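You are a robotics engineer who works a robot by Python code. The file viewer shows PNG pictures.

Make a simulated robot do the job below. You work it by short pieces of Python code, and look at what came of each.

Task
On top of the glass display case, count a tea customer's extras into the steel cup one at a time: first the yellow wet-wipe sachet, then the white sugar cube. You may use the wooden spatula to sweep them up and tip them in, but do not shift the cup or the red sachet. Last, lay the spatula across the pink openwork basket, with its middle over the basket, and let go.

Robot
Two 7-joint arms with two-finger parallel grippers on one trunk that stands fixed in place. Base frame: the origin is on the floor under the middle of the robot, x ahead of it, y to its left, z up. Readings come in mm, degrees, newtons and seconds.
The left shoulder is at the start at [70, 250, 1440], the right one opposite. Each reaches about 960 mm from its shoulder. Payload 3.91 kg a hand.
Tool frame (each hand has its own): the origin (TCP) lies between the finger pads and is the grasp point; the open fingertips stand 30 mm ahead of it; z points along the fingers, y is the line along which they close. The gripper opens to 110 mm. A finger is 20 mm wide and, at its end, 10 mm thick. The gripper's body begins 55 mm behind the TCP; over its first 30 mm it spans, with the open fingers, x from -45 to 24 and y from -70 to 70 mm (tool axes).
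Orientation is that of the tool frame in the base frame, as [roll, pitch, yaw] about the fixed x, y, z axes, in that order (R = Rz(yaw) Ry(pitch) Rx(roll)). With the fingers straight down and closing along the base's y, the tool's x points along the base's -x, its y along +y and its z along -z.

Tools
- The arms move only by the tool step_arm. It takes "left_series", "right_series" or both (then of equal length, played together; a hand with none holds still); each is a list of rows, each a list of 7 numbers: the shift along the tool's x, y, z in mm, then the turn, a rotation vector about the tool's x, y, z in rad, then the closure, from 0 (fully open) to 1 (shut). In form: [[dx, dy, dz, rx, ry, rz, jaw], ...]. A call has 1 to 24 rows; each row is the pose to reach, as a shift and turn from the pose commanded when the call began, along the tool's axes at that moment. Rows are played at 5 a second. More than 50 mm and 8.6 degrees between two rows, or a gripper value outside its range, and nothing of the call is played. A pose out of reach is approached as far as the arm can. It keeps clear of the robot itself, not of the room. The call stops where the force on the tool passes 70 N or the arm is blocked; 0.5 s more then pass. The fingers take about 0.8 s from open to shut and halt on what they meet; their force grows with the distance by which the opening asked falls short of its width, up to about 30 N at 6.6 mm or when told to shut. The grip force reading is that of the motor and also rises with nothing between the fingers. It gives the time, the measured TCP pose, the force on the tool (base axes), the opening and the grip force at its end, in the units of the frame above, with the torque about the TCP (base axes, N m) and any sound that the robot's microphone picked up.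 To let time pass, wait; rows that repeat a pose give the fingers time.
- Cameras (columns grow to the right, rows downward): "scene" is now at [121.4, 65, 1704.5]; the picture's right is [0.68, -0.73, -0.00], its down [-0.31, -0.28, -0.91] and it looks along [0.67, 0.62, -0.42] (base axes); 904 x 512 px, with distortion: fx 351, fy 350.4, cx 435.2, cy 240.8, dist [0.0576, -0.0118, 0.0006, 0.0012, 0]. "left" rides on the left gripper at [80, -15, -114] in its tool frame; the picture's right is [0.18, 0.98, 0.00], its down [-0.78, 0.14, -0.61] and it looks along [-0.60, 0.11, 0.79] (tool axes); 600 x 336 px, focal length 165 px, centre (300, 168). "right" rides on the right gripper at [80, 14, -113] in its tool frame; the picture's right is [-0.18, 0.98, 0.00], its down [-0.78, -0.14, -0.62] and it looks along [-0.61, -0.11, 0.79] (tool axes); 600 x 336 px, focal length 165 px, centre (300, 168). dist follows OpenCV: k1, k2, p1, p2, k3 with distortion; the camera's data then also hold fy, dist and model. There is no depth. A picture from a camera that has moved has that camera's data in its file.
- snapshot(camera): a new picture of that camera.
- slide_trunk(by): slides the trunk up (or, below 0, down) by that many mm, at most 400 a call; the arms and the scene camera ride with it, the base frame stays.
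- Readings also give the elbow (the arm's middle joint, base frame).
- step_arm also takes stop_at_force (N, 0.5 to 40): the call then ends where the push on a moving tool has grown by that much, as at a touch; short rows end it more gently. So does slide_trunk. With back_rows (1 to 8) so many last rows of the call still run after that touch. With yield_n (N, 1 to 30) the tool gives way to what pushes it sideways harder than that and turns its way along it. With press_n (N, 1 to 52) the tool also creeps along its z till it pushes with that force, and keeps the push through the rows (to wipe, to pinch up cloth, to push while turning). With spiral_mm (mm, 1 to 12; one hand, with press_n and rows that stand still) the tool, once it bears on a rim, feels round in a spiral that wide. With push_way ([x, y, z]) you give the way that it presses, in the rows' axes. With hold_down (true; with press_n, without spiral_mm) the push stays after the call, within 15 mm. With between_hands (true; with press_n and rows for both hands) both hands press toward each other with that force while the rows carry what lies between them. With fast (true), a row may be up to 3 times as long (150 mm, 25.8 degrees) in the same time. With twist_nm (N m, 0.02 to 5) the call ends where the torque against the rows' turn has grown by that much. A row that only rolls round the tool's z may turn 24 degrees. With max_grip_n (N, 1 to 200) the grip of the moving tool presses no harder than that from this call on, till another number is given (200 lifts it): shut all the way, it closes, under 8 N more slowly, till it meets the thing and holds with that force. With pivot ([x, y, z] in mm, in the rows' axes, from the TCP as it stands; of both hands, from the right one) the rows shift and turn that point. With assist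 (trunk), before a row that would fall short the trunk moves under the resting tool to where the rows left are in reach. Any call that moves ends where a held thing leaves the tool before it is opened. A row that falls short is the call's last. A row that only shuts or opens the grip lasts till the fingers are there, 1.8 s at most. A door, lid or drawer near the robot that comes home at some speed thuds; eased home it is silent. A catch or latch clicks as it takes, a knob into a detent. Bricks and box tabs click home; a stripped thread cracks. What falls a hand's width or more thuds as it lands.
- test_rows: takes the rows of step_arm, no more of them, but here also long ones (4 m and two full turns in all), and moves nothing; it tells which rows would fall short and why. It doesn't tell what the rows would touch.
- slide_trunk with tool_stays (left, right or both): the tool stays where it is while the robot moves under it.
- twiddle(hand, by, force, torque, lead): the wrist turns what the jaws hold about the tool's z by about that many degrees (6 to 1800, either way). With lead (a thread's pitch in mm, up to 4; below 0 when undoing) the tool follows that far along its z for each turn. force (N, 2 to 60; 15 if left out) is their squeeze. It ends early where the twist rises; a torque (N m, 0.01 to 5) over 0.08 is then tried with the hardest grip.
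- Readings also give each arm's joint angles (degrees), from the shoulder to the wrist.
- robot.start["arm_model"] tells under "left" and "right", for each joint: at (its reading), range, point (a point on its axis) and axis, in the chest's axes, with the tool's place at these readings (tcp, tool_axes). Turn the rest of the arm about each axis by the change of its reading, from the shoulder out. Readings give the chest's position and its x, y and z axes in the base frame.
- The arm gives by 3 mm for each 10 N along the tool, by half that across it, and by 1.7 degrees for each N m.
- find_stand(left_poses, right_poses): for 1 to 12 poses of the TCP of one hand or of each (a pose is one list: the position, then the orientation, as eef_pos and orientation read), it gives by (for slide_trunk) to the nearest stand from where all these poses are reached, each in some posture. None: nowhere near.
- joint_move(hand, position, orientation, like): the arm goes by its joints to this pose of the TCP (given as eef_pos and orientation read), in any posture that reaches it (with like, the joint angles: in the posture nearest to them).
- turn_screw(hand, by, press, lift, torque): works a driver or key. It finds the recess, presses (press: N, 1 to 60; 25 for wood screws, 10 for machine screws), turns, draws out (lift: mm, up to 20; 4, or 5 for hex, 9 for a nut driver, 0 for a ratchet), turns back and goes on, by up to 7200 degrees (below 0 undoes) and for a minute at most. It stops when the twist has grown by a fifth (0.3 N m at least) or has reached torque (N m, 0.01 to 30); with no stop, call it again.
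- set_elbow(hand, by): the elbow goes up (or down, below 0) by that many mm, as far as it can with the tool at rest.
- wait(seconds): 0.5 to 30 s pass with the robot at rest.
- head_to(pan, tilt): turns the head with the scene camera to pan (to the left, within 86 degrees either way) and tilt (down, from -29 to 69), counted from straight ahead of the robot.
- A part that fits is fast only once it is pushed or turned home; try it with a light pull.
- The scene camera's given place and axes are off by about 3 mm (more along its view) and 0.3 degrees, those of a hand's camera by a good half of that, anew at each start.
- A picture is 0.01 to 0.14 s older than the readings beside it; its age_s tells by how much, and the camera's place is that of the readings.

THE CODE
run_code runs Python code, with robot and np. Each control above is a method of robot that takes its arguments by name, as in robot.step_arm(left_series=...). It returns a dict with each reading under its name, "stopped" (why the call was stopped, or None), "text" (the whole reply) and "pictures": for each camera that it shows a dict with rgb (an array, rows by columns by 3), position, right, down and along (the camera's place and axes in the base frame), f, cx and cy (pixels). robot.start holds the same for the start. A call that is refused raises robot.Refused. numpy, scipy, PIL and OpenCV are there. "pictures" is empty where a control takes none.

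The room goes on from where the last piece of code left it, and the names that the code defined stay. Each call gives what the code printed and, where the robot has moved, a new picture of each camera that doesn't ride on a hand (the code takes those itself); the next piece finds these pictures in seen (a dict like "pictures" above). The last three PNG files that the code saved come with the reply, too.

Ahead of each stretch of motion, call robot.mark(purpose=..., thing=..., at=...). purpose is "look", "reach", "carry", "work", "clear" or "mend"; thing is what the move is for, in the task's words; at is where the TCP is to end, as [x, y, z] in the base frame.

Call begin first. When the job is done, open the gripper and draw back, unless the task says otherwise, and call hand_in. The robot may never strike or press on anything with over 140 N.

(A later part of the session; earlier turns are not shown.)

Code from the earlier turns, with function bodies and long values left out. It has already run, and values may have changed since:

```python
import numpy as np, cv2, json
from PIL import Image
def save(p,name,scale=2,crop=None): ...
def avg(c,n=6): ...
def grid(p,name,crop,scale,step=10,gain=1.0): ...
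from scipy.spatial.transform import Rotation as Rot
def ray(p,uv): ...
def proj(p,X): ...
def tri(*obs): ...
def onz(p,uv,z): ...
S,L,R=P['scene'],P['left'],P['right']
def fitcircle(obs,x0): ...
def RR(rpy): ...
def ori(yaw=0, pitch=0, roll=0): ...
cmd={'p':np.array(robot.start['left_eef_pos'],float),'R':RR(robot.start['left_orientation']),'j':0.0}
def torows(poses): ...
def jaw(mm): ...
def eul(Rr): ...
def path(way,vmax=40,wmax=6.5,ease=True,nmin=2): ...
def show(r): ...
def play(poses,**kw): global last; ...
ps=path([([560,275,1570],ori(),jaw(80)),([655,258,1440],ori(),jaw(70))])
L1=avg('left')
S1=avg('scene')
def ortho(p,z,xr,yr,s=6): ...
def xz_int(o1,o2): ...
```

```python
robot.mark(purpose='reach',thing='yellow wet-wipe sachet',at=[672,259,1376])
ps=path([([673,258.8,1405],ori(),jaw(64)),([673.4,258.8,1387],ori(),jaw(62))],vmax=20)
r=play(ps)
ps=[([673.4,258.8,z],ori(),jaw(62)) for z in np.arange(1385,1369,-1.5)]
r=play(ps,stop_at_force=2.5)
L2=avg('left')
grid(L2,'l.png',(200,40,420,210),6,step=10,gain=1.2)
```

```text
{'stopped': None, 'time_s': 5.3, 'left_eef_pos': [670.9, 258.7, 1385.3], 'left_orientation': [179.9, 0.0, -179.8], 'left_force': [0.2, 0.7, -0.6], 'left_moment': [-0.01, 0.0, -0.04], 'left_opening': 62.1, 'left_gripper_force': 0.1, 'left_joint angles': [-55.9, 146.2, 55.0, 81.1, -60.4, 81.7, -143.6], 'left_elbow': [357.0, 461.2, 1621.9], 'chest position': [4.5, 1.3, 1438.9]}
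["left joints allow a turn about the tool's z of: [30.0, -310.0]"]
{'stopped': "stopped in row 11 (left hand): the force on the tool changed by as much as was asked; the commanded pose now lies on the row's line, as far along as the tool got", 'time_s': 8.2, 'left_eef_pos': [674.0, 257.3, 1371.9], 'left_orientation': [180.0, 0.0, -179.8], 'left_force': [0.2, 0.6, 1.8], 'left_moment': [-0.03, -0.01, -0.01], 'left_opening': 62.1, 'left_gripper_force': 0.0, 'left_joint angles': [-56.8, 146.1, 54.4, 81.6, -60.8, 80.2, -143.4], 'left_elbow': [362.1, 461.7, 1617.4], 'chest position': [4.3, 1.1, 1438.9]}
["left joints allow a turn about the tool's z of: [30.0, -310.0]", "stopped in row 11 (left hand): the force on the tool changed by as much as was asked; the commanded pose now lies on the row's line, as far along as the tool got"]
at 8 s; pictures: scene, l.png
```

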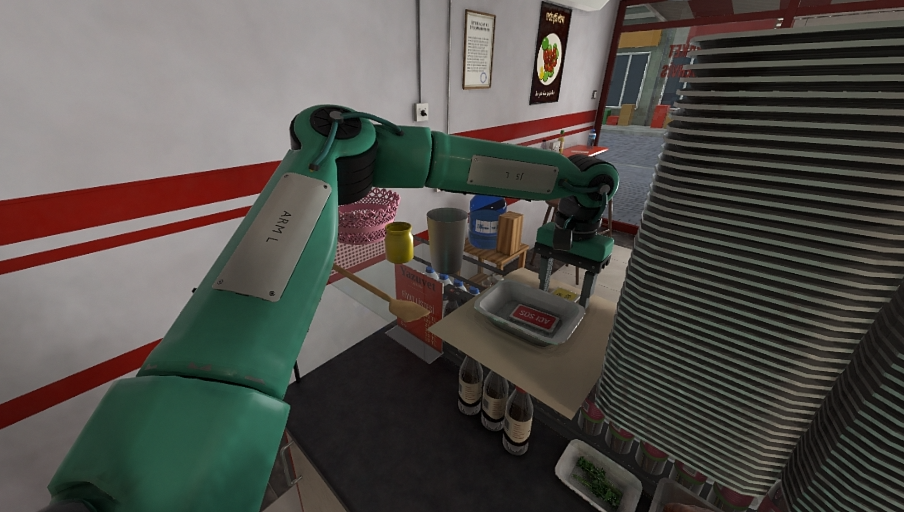

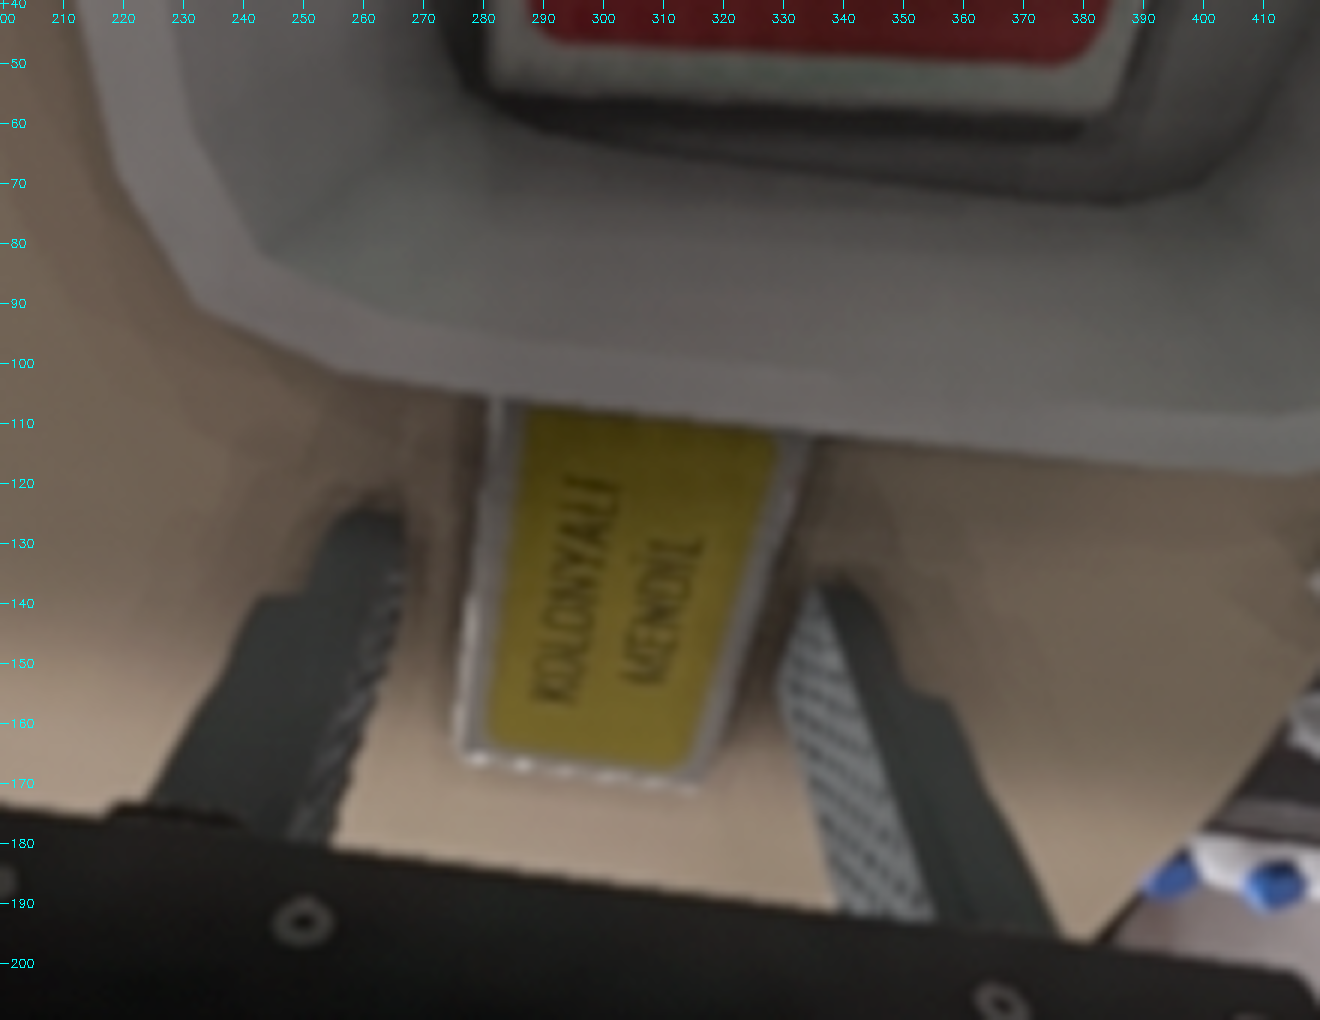

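```python
print('yellow fl',tri((L2,(314.5,167.7)),(L1,(308,149))))
print('yellow fr',tri((L2,(280,164)),(L1,(283.7,146))))
print('rim',tri((L2,(233,91)),(L1,(256,94))),tri((L2,(256,101.5)),(L1,(270,101))))
for uv in [(275,166),(317.5,171.5),(280,105.5),(335,112)]: print(onz(L2,uv,1347))
robot.mark(purpose='reach',thing='yellow wet-wipe sachet',at=[674,258,1373])
p=cmd['p']+[0,0.8,1.1]
r=play([(p,cmd['R'],jaw(58)),(p,cmd['R'],1.0)],max_grip_n=10)
L3=avg('left',3)
grid(L3,'l.png',(200,40,420,210),6,step=10,gain=1.2)
```

```text
yellow fl (array([ 687.9,  275.3, 1358.1]), [[-0.1, 0.0], [0.1, -0.0]])
yellow fr (array([ 689.4,  241.9, 1357.8]), [[0.1, 0.0], [-0.1, -0.0]])
rim (array([ 625.3,  207. , 1373.4]), [[-0.0, -0.8], [-0.0, 0.5]]) (array([ 628.3,  221.9, 1376.7]), [[-0.1, -0.4], [0.0, 0.2]])
[ 701.1  236.8 1347. ]
[ 700.6  282.6 1347. ]
[ 638.1  235.5 1347. ]
[ 635.3  281.5 1347. ]
{'stopped': None, 'time_s': 9.9, 'left_eef_pos': [672.3, 258.1, 1371.3], 'left_orientation': [180.0, -0.1, -179.8], 'left_force': [-0.5, 0.0, 0.9], 'left_moment': [0.01, 0.0, 0.03], 'left_opening': 44.7, 'left_gripper_force': 7.9, 'left_joint angles': [-56.8, 146.1, 54.4, 81.4, -60.6, 80.3, -143.6], 'left_elbow': [362.1, 461.7, 1617.4], 'chest position': [4.3, 1.2, 1438.9]}
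["left joints allow a turn about the tool's z of: [30.0, -310.0]"]
at 10 s; pictures: scene, l.png
```

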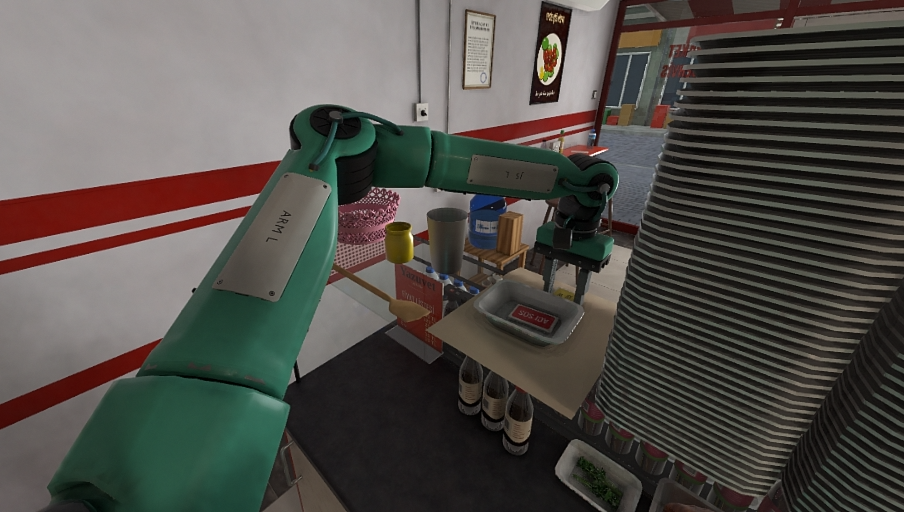

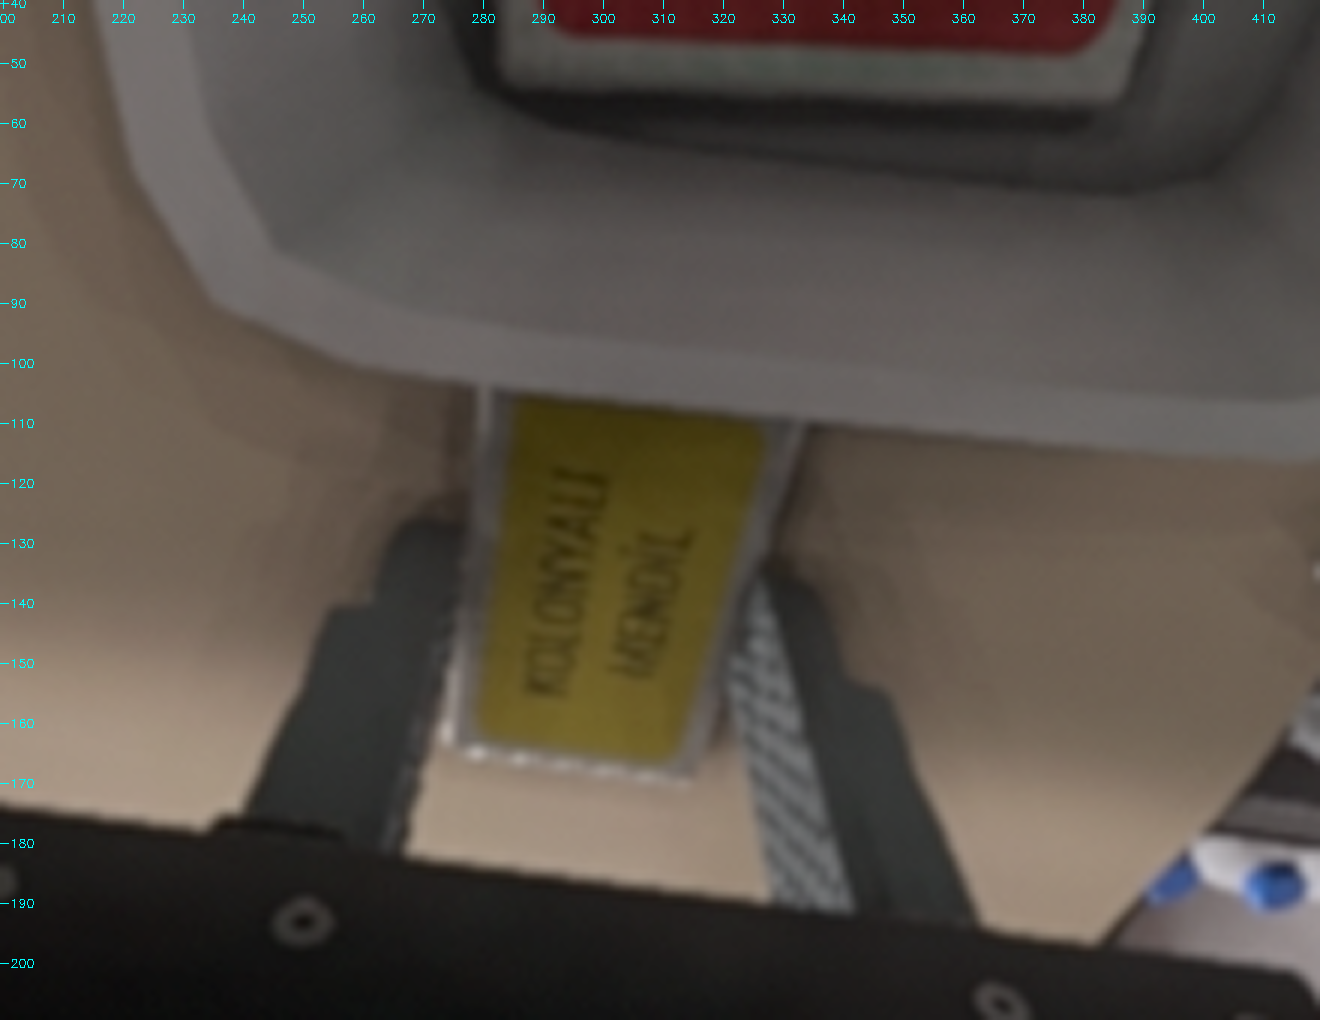

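```python
p0=cmd['p'].copy()
way=[(p0+[3,0,7],ori(),1),(p0+[12,0,30],ori(),1),([682,275,1455],ori(0,5),1),([650,375,1530],ori(0,33),1),([598,491,1538],ori(0,65),1)]
ps=path(way,vmax=30,wmax=6)
print(len(ps))
for q in ps: print(np.round(q[0]),eul(q[1]))
t=robot.test_rows(left_series=torows(ps+[([598,491,1487],ori(0,65),1)]));print(t['text'])
```

```text
14
[ 680.  258. 1386.] [180.0, 0.0, -180.0]
[ 686.  259. 1411.] [-180.0, 0.2, -180.0]
[ 684.  269. 1443.] [-180.0, 3.2, -180.0]
[ 680.  283. 1467.] [-180.0, 7.3, -180.0]
[ 674.  303. 1489.] [-180.0, 13.0, -180.0]
[ 666.  327. 1509.] [-180.0, 19.7, -180.0]
[ 658.  353. 1523.] [-180.0, 26.8, -180.0]
[ 649.  377. 1530.] [180.0, 33.5, 180.0]
[ 640.  400. 1533.] [180.0, 39.8, 180.0]
[ 631.  422. 1535.] [180.0, 46.1, 180.0]
[ 621.  445. 1537.] [180.0, 52.4, 180.0]
[ 610.  468. 1538.] [180.0, 58.7, 180.0]
[ 602.  484. 1538.] [-180.0, 63.1, -180.0]
[ 598.  491. 1538.] [180.0, 65.0, 180.0]
every row is in reach
at 10 s; pictures: scene
```

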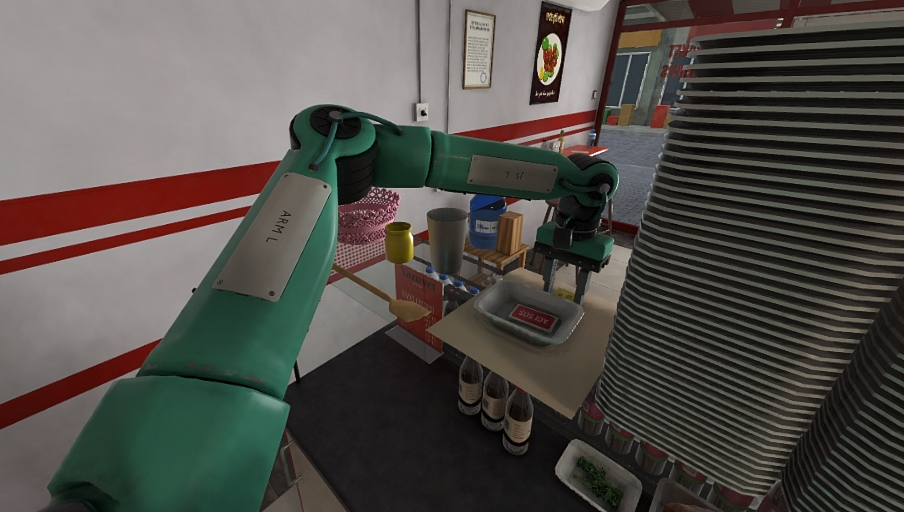

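```python
ps=[(p0+[1.5,0,5],ori(),1)]+ps
robot.mark(purpose='carry',thing='yellow wet-wipe sachet',at=[598,491,1538])
r=play(ps)
L4=avg('left'); S4=avg('scene')
grid(L4,'l.png',(0,0,600,336),2.5,step=20,gain=1.2)
grid(S4,'s.png',(360,100,620,340),5,step=10,gain=1.3)
```

```text
{'stopped': None, 'time_s': 13.4, 'left_eef_pos': [597.7, 490.2, 1537.7], 'left_orientation': [-179.7, 65.0, 179.9], 'left_force': [0.5, -1.2, -0.1], 'left_moment': [0.02, 0.0, 0.0], 'left_opening': 44.2, 'left_gripper_force': 9.0, 'left_joint angles': [-35.2, 96.3, 60.2, 112.7, -109.0, 53.8, -144.6], 'left_elbow': [116.3, 644.7, 1485.9], 'chest position': [4.2, 2.8, 1442.7]}
["left joints allow a turn about the tool's z of: [20.0, -310.0]"]
at 13 s; pictures: scene, l.png, s.png
```

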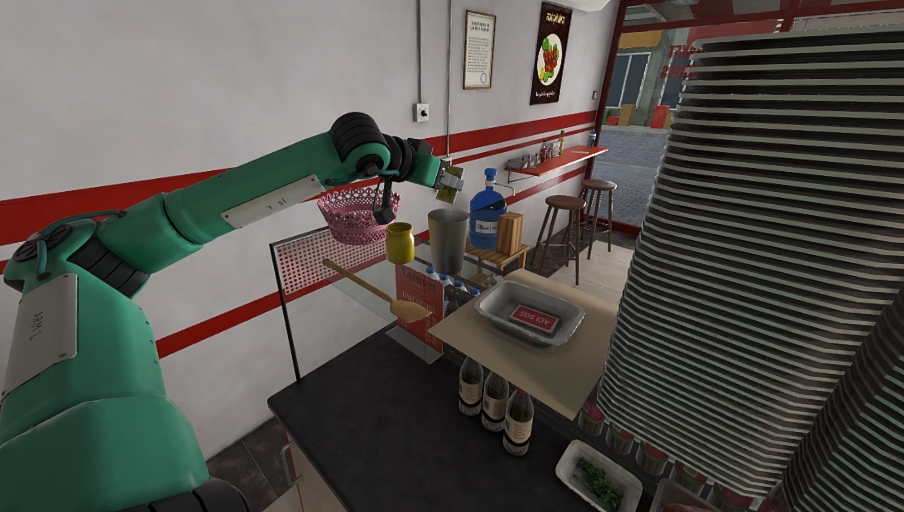

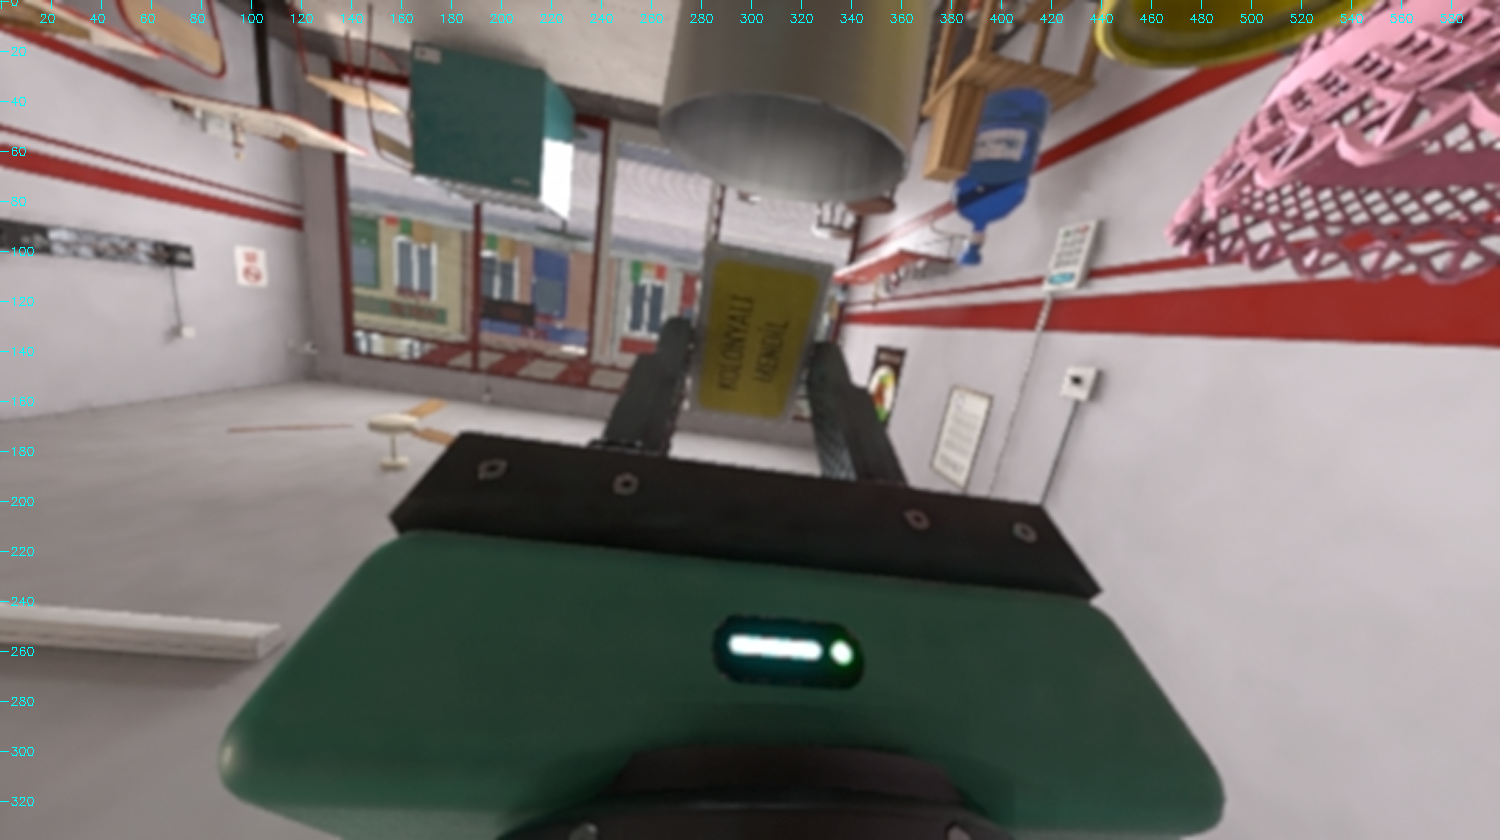

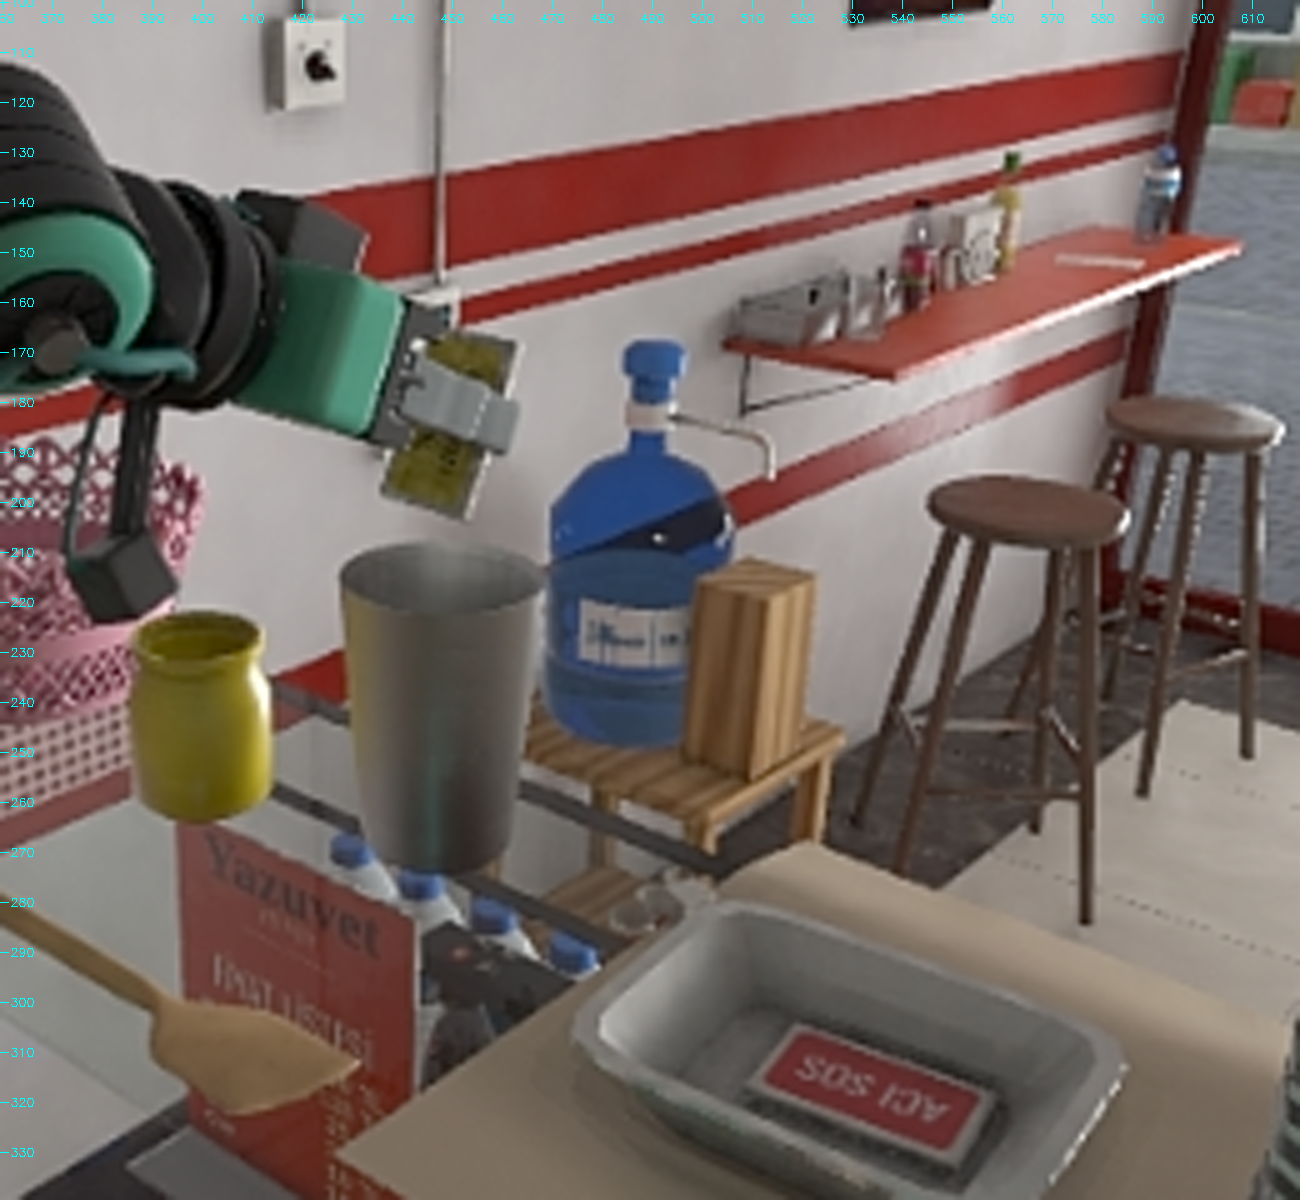

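```python
rimL4=[(264.5,50),(272,41.5),(296,36.3),(324,39.5),(350,50),(362,64),(354,76),(328,80),(296,74),(272,62)]
rimS4=[(427.5,215),(447,207.6),(468.5,215),(449,222),(435,220),(462,220.3)]
rimL1=[(540.5,208),(548,192),(572,175),(596,164),(560,217),(584,216)]
print(fitcircle([(L4,rimL4),(S4,rimS4)],[620,491,1460,41]))
print(fitcircle([(L4,rimL4),(L1,rimL1)],[620,491,1460,41]))
print(fitcircle([(L4,rimL4),(L1,rimL1),(S4,rimS4)],[620,491,1460,41]))
print('low right',tri((L4,(282.5,96.5)),(S4,(453,203.3))))
print('low left',tri((L4,(333.5,104)),(S4,(435.7,198))))
print('up right',tri((L4,(275.5,165.5)),(S4,(462.5,167.5))))
grid(L4,'l.png',(240,20,400,180),7,step=10,gain=1.2)
```

```text
(array([ 615.2,  489.2, 1458.2,   39.8]), array([0.7, 0.1, 0.2, 0.3, 0.2, 0.1, 0.3, 0.6, 1.2, 0.7, 0.4, 2.2, 1.4,
       2.2, 2.4, 1.7]))
(array([ 613.9,  490.4, 1460. ,   40.5]), array([1.2, 1.8, 2. , 1.7, 0.6, 2.1, 3.1, 2.5, 2.7, 1.9, 1.1, 0.9, 2.7,
       4.9, 2.9, 4.4]))
(array([ 613.9,  490.3, 1460.1,   40.5]), array([1.1, 1.8, 2.2, 1.9, 0.9, 1.8, 3.1, 2.6, 2.9, 2. , 1.2, 0.7, 2.5,
       4.7, 2.8, 4.3, 1.2, 1.2, 1.5, 1.4, 2. , 0.8]))
low right (array([ 606.7,  468.5, 1490.9]), [[0.3, 2.3], [0.1, 0.9]])
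low left (array([ 606.5,  511.9, 1490.5]), [[0.4, 3.9], [0.3, 1.6]])
up right (array([ 633.5,  469.3, 1554.5]), [[0.4, 1.0], [0.3, 0.5]])
at 13 s; pictures: l.png
```

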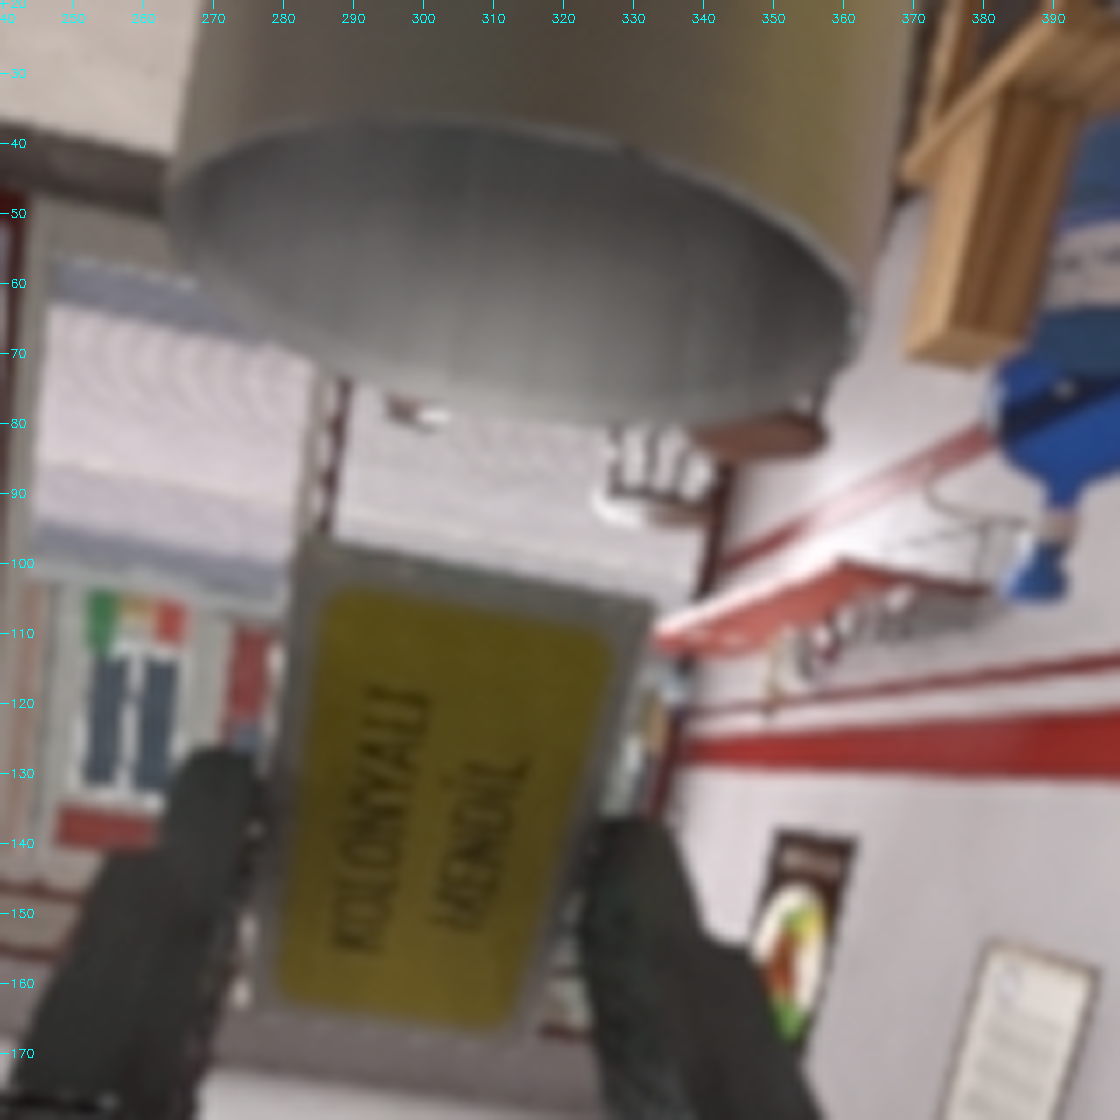

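```python
robot.mark(purpose='carry',thing='yellow wet-wipe sachet',at=[594,490,1484])
ps=path([([594,490.3,1484],ori(0,65),1)],vmax=16)
r=play(ps)
L5=avg('left',3); S5=avg('scene',3)
grid(L5,'l.png',(220,50,400,200),7,step=10,gain=1.2)
grid(S5,'s.png',(390,150,510,290),7,step=10,gain=1.3)
```

```text
{'stopped': None, 'time_s': 14.7, 'left_eef_pos': [592.2, 489.6, 1483.5], 'left_orientation': [-179.7, 65.0, -180.0], 'left_force': [0.0, 0.6, 0.7], 'left_moment': [-0.04, 0.02, 0.0], 'left_opening': 44.2, 'left_gripper_force': 8.9, 'left_joint angles': [-37.3, 92.4, 56.2, 116.8, -115.5, 49.9, -141.4], 'left_elbow': [98.0, 649.3, 1462.2], 'chest position': [4.1, 3.0, 1442.7]}
["left joints allow a turn about the tool's z of: [30.0, -310.0]"]
at 15 s; pictures: scene, l.png, s.png
```

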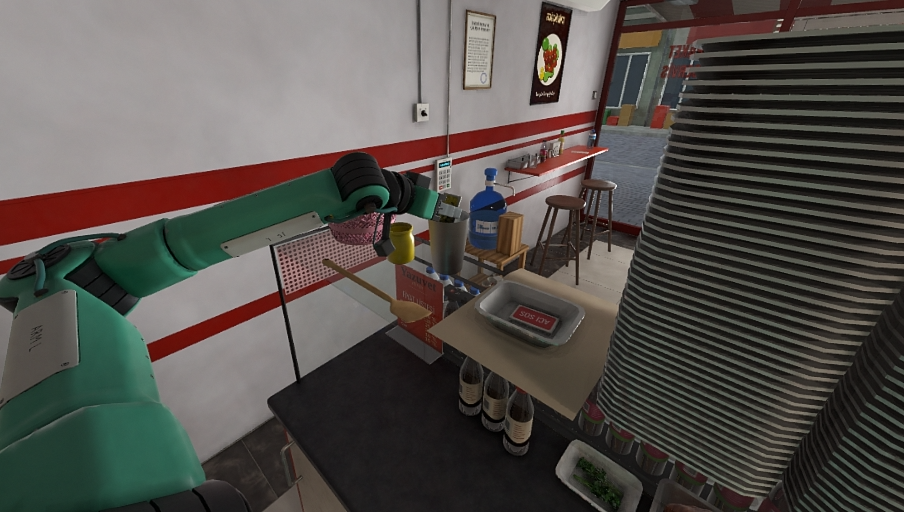

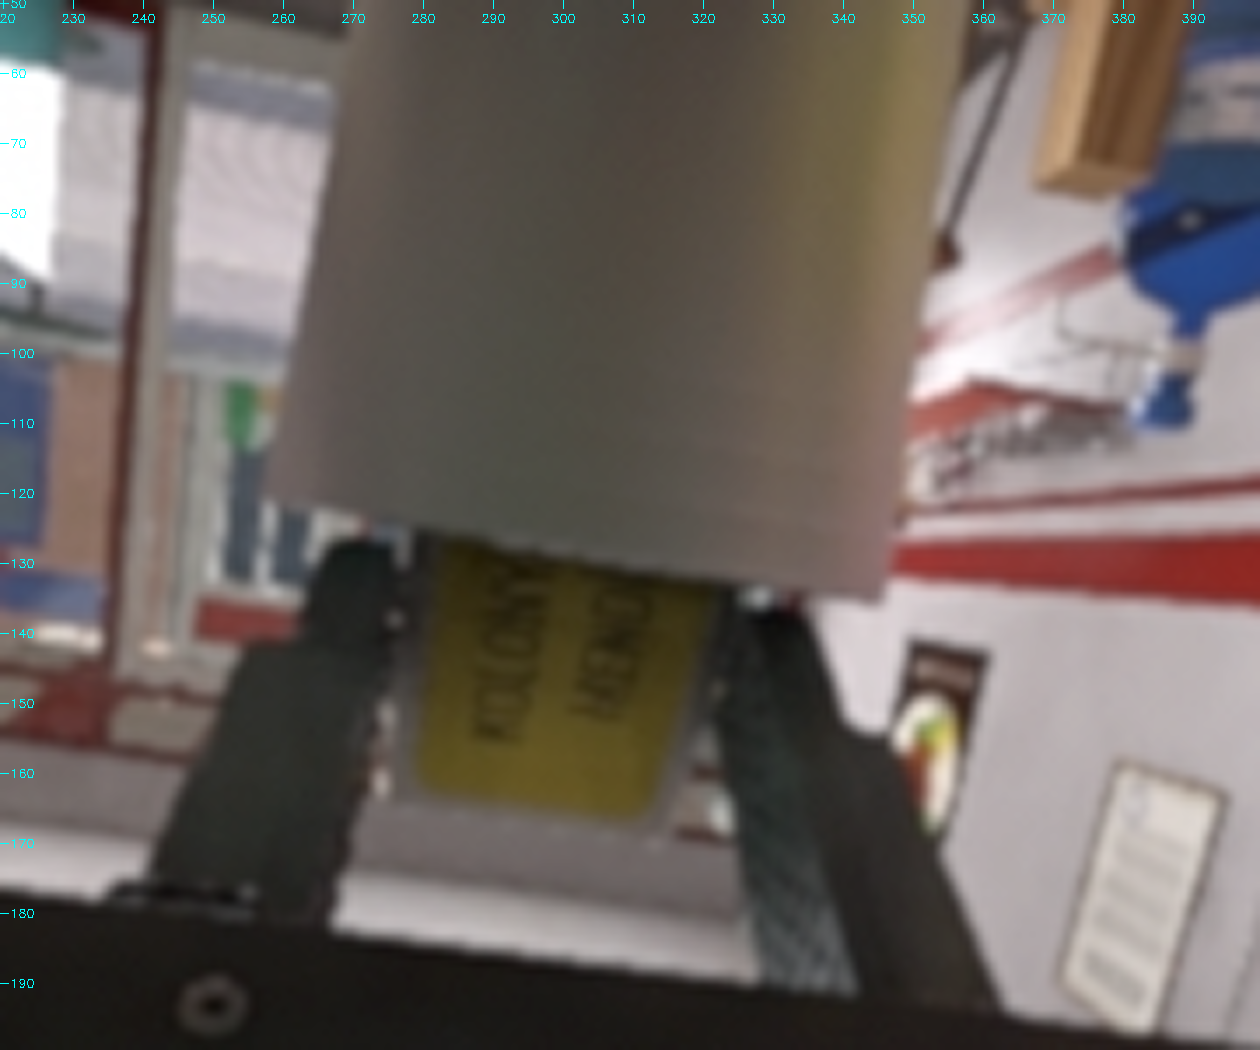

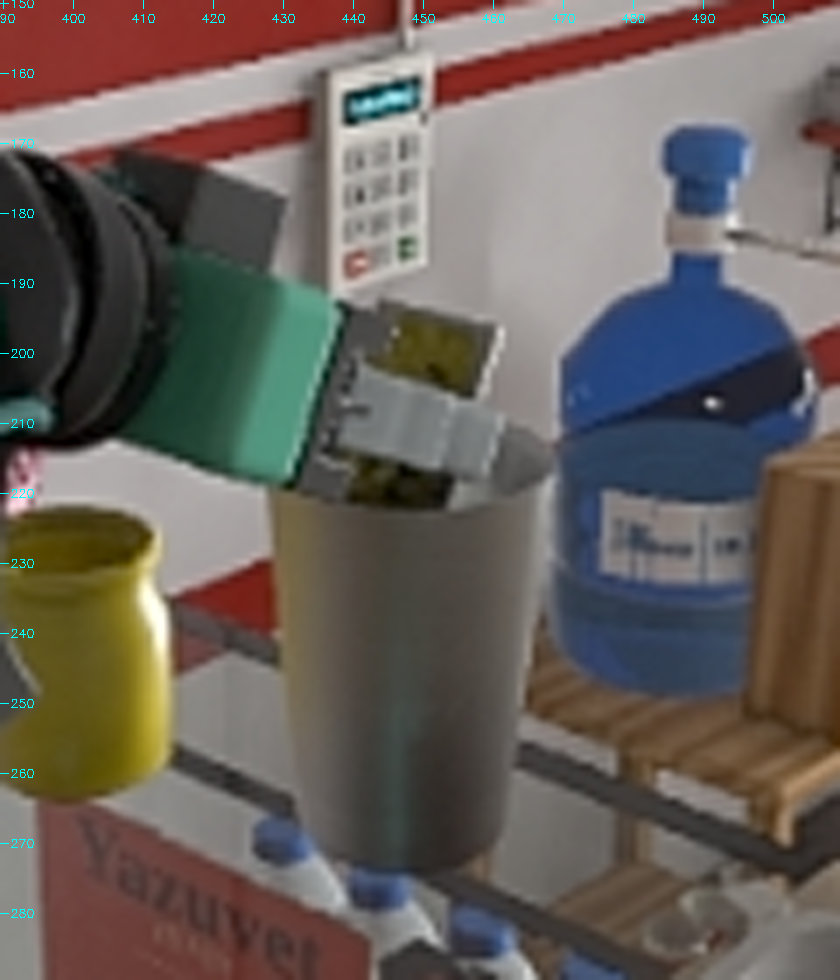

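```python
robot.mark(purpose='clear',thing='yellow wet-wipe sachet',at=[594,490,1484])
r=play([(cmd['p'],cmd['R'],jaw(54)),(cmd['p'],cmd['R'],jaw(54))])
L6=avg('left',2); S6=avg('scene',3)
grid(S6,'s.png',(390,150,510,290),7,step=10,gain=1.3)
top=[(393.7,119),(402.3,125.5),(393,135),(385.5,127.8)]
for z in (1354,1358):
    c=np.array([onz(L1,uv,z) for uv in top]); print(z,c,c.mean(0))
print([onz(L1,uv,1342.3) for uv in [(390,116.3),(380.7,126)]])
print(proj(L2,[[638,374,1358]]))
grid(L2,'l.png',(390,100,480,180),10,step=10,gain=1.2)
```

```text
{'stopped': None, 'time_s': 15.5, 'left_eef_pos': [592.5, 489.7, 1483.7], 'left_orientation': [-179.6, 65.0, -179.9], 'left_force': [-0.8, 0.6, -0.5], 'left_moment': [0.01, 0.04, -0.02], 'left_opening': 54.3, 'left_gripper_force': 0.0, 'left_joint angles': [-37.3, 92.5, 56.1, 116.7, -115.4, 49.9, -141.5], 'left_elbow': [98.0, 649.3, 1462.2], 'chest position': [4.1, 2.9, 1442.7]}
["left joints allow a turn about the tool's z of: [30.0, -310.0]"]
1354 [[ 629.1  371.  1354. ]
 [ 634.9  386.2 1354. ]
 [ 649.2  381.4 1354. ]
 [ 641.6  366.7 1354. ]] [ 638.7    376.325 1354.   ]
1358 [[ 628.   368.4 1358. ]
 [ 633.7  383.3 1358. ]
 [ 647.7  378.6 1358. ]
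 [ 640.3  364.3 1358. ]] [ 637.425  373.65  1358.   ]
[array([ 629.9,  372. , 1342.3]), array([ 644.4,  366.4, 1342.3])]
[[439.50842812 138.50558359]]
at 16 s; pictures: scene, s.png, l.png
```

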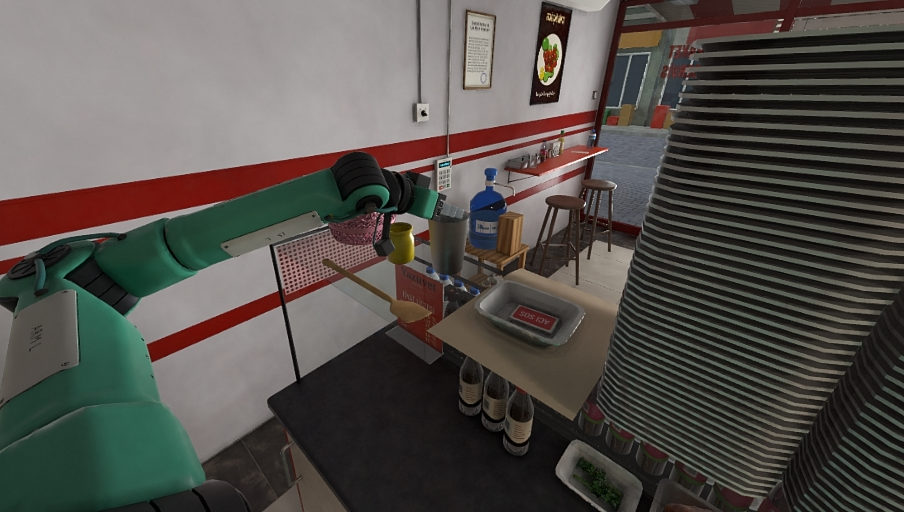

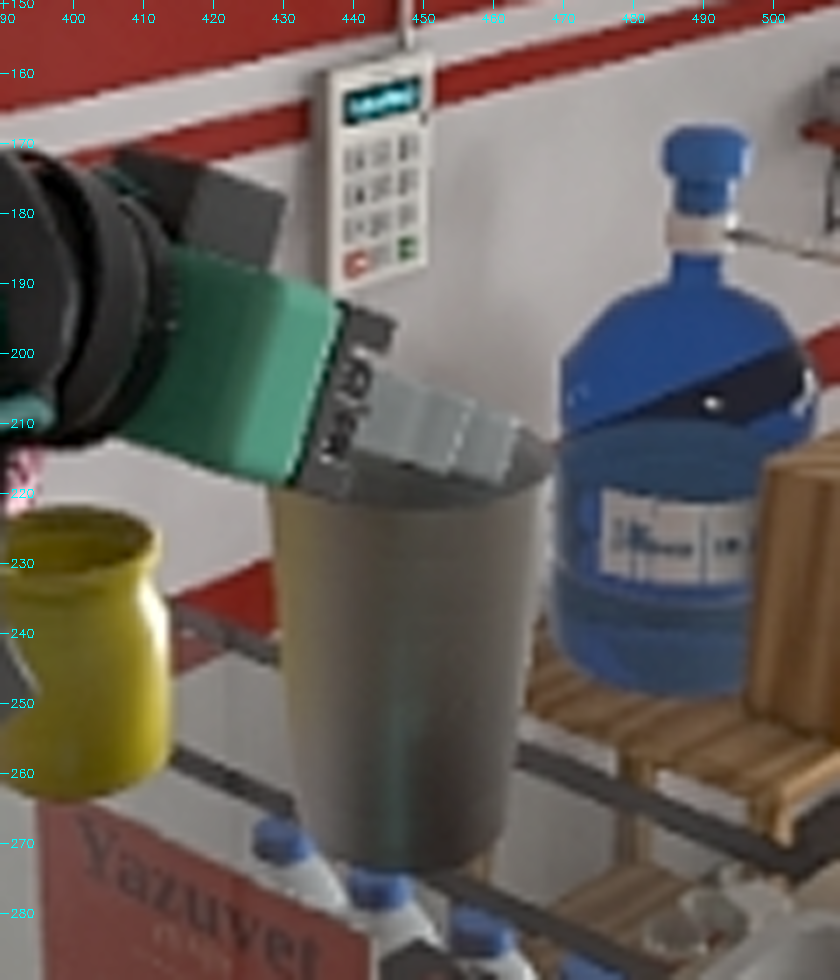

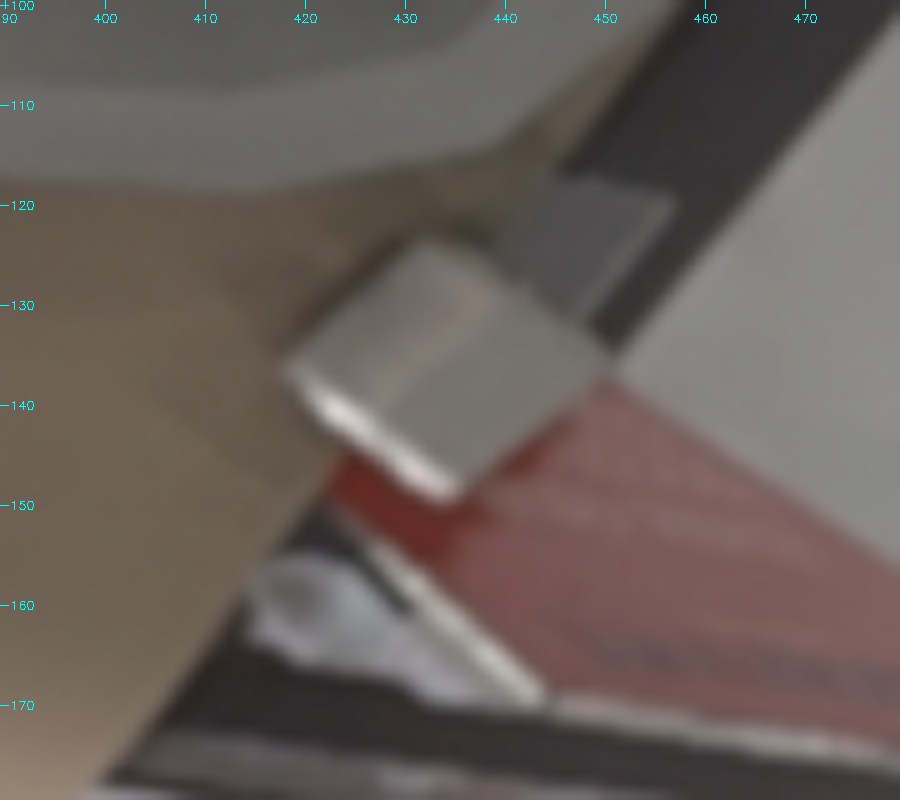

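```python
way=[([595,484,1515],ori(3,61),jaw(52)),([622,420,1520],ori(35,28),jaw(46)),([638,379,1470],ori(64,3),jaw(40)),([639.5,376,1425],ori(69,0),jaw(38))]
ps=path(way,vmax=35,wmax=6.8)
for q in ps: print(np.round(q[0]),eul(q[1]))
t=robot.test_rows(left_series=torows(ps+[([639,376,1376],ori(69,0),jaw(38))]));print(t['text'])
if 'every row' in t['text']:
    robot.mark(purpose='reach',thing='white sugar cube',at=[639,376,1425])
    r=play(ps)
    L7=avg('left'); S7=avg('scene')
    grid(L7,'l.png',(0,0,600,336),2.5,step=20,gain=1.2)
    grid(L7,'l2.png',(240,70,380,190),8,step=10,gain=1.2)
    grid(S7,'s.png',(400,130,600,330),5.5,step=10,gain=1.3)
```

```text
[ 594.  487. 1505.] [179.9, 62.8, -178.5]
[ 596.  480. 1516.] [-179.8, 58.6, -174.9]
[ 599.  470. 1518.] [-179.5, 53.3, -169.9]
[ 604.  459. 1519.] [-179.4, 47.8, -164.6]
[ 609.  448. 1519.] [-179.5, 42.2, -159.2]
[ 614.  437. 1520.] [-179.7, 36.7, -153.8]
[ 619.  426. 1520.] [-179.9, 31.4, -148.5]
[ 623.  417. 1520.] [-180.0, 26.4, -143.4]
[ 627.  408. 1516.] [-179.8, 21.2, -137.7]
[ 630.  398. 1509.] [-179.6, 15.7, -131.7]
[ 634.  390. 1498.] [-179.7, 10.4, -125.7]
[ 636.  383. 1484.] [-179.8, 5.9, -120.1]
[ 638.  378. 1466.] [180.0, 2.5, -115.2]
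[ 639.  377. 1438.] [180.0, 0.7, -112.2]
[ 640.  376. 1425.] [180.0, -0.0, -111.0]
every row is in reach
{'stopped': None, 'time_s': 19.1, 'left_eef_pos': [638.3, 378.3, 1424.6], 'left_orientation': [179.8, 0.0, -111.2], 'left_force': [0.0, 0.7, 0.3], 'left_moment': [-0.02, -0.02, 0.02], 'left_opening': 37.8, 'left_gripper_force': 0.1, 'left_joint angles': [-53.0, 132.0, 59.2, 82.9, -66.4, 91.5, -82.6], 'left_elbow': [303.7, 535.6, 1599.3], 'chest position': [4.6, 1.8, 1437.9]}
["left joints allow a turn about the tool's z of: [90.0, -260.0]"]
at 19 s; pictures: scene, l.png, l2.png, s.png
```

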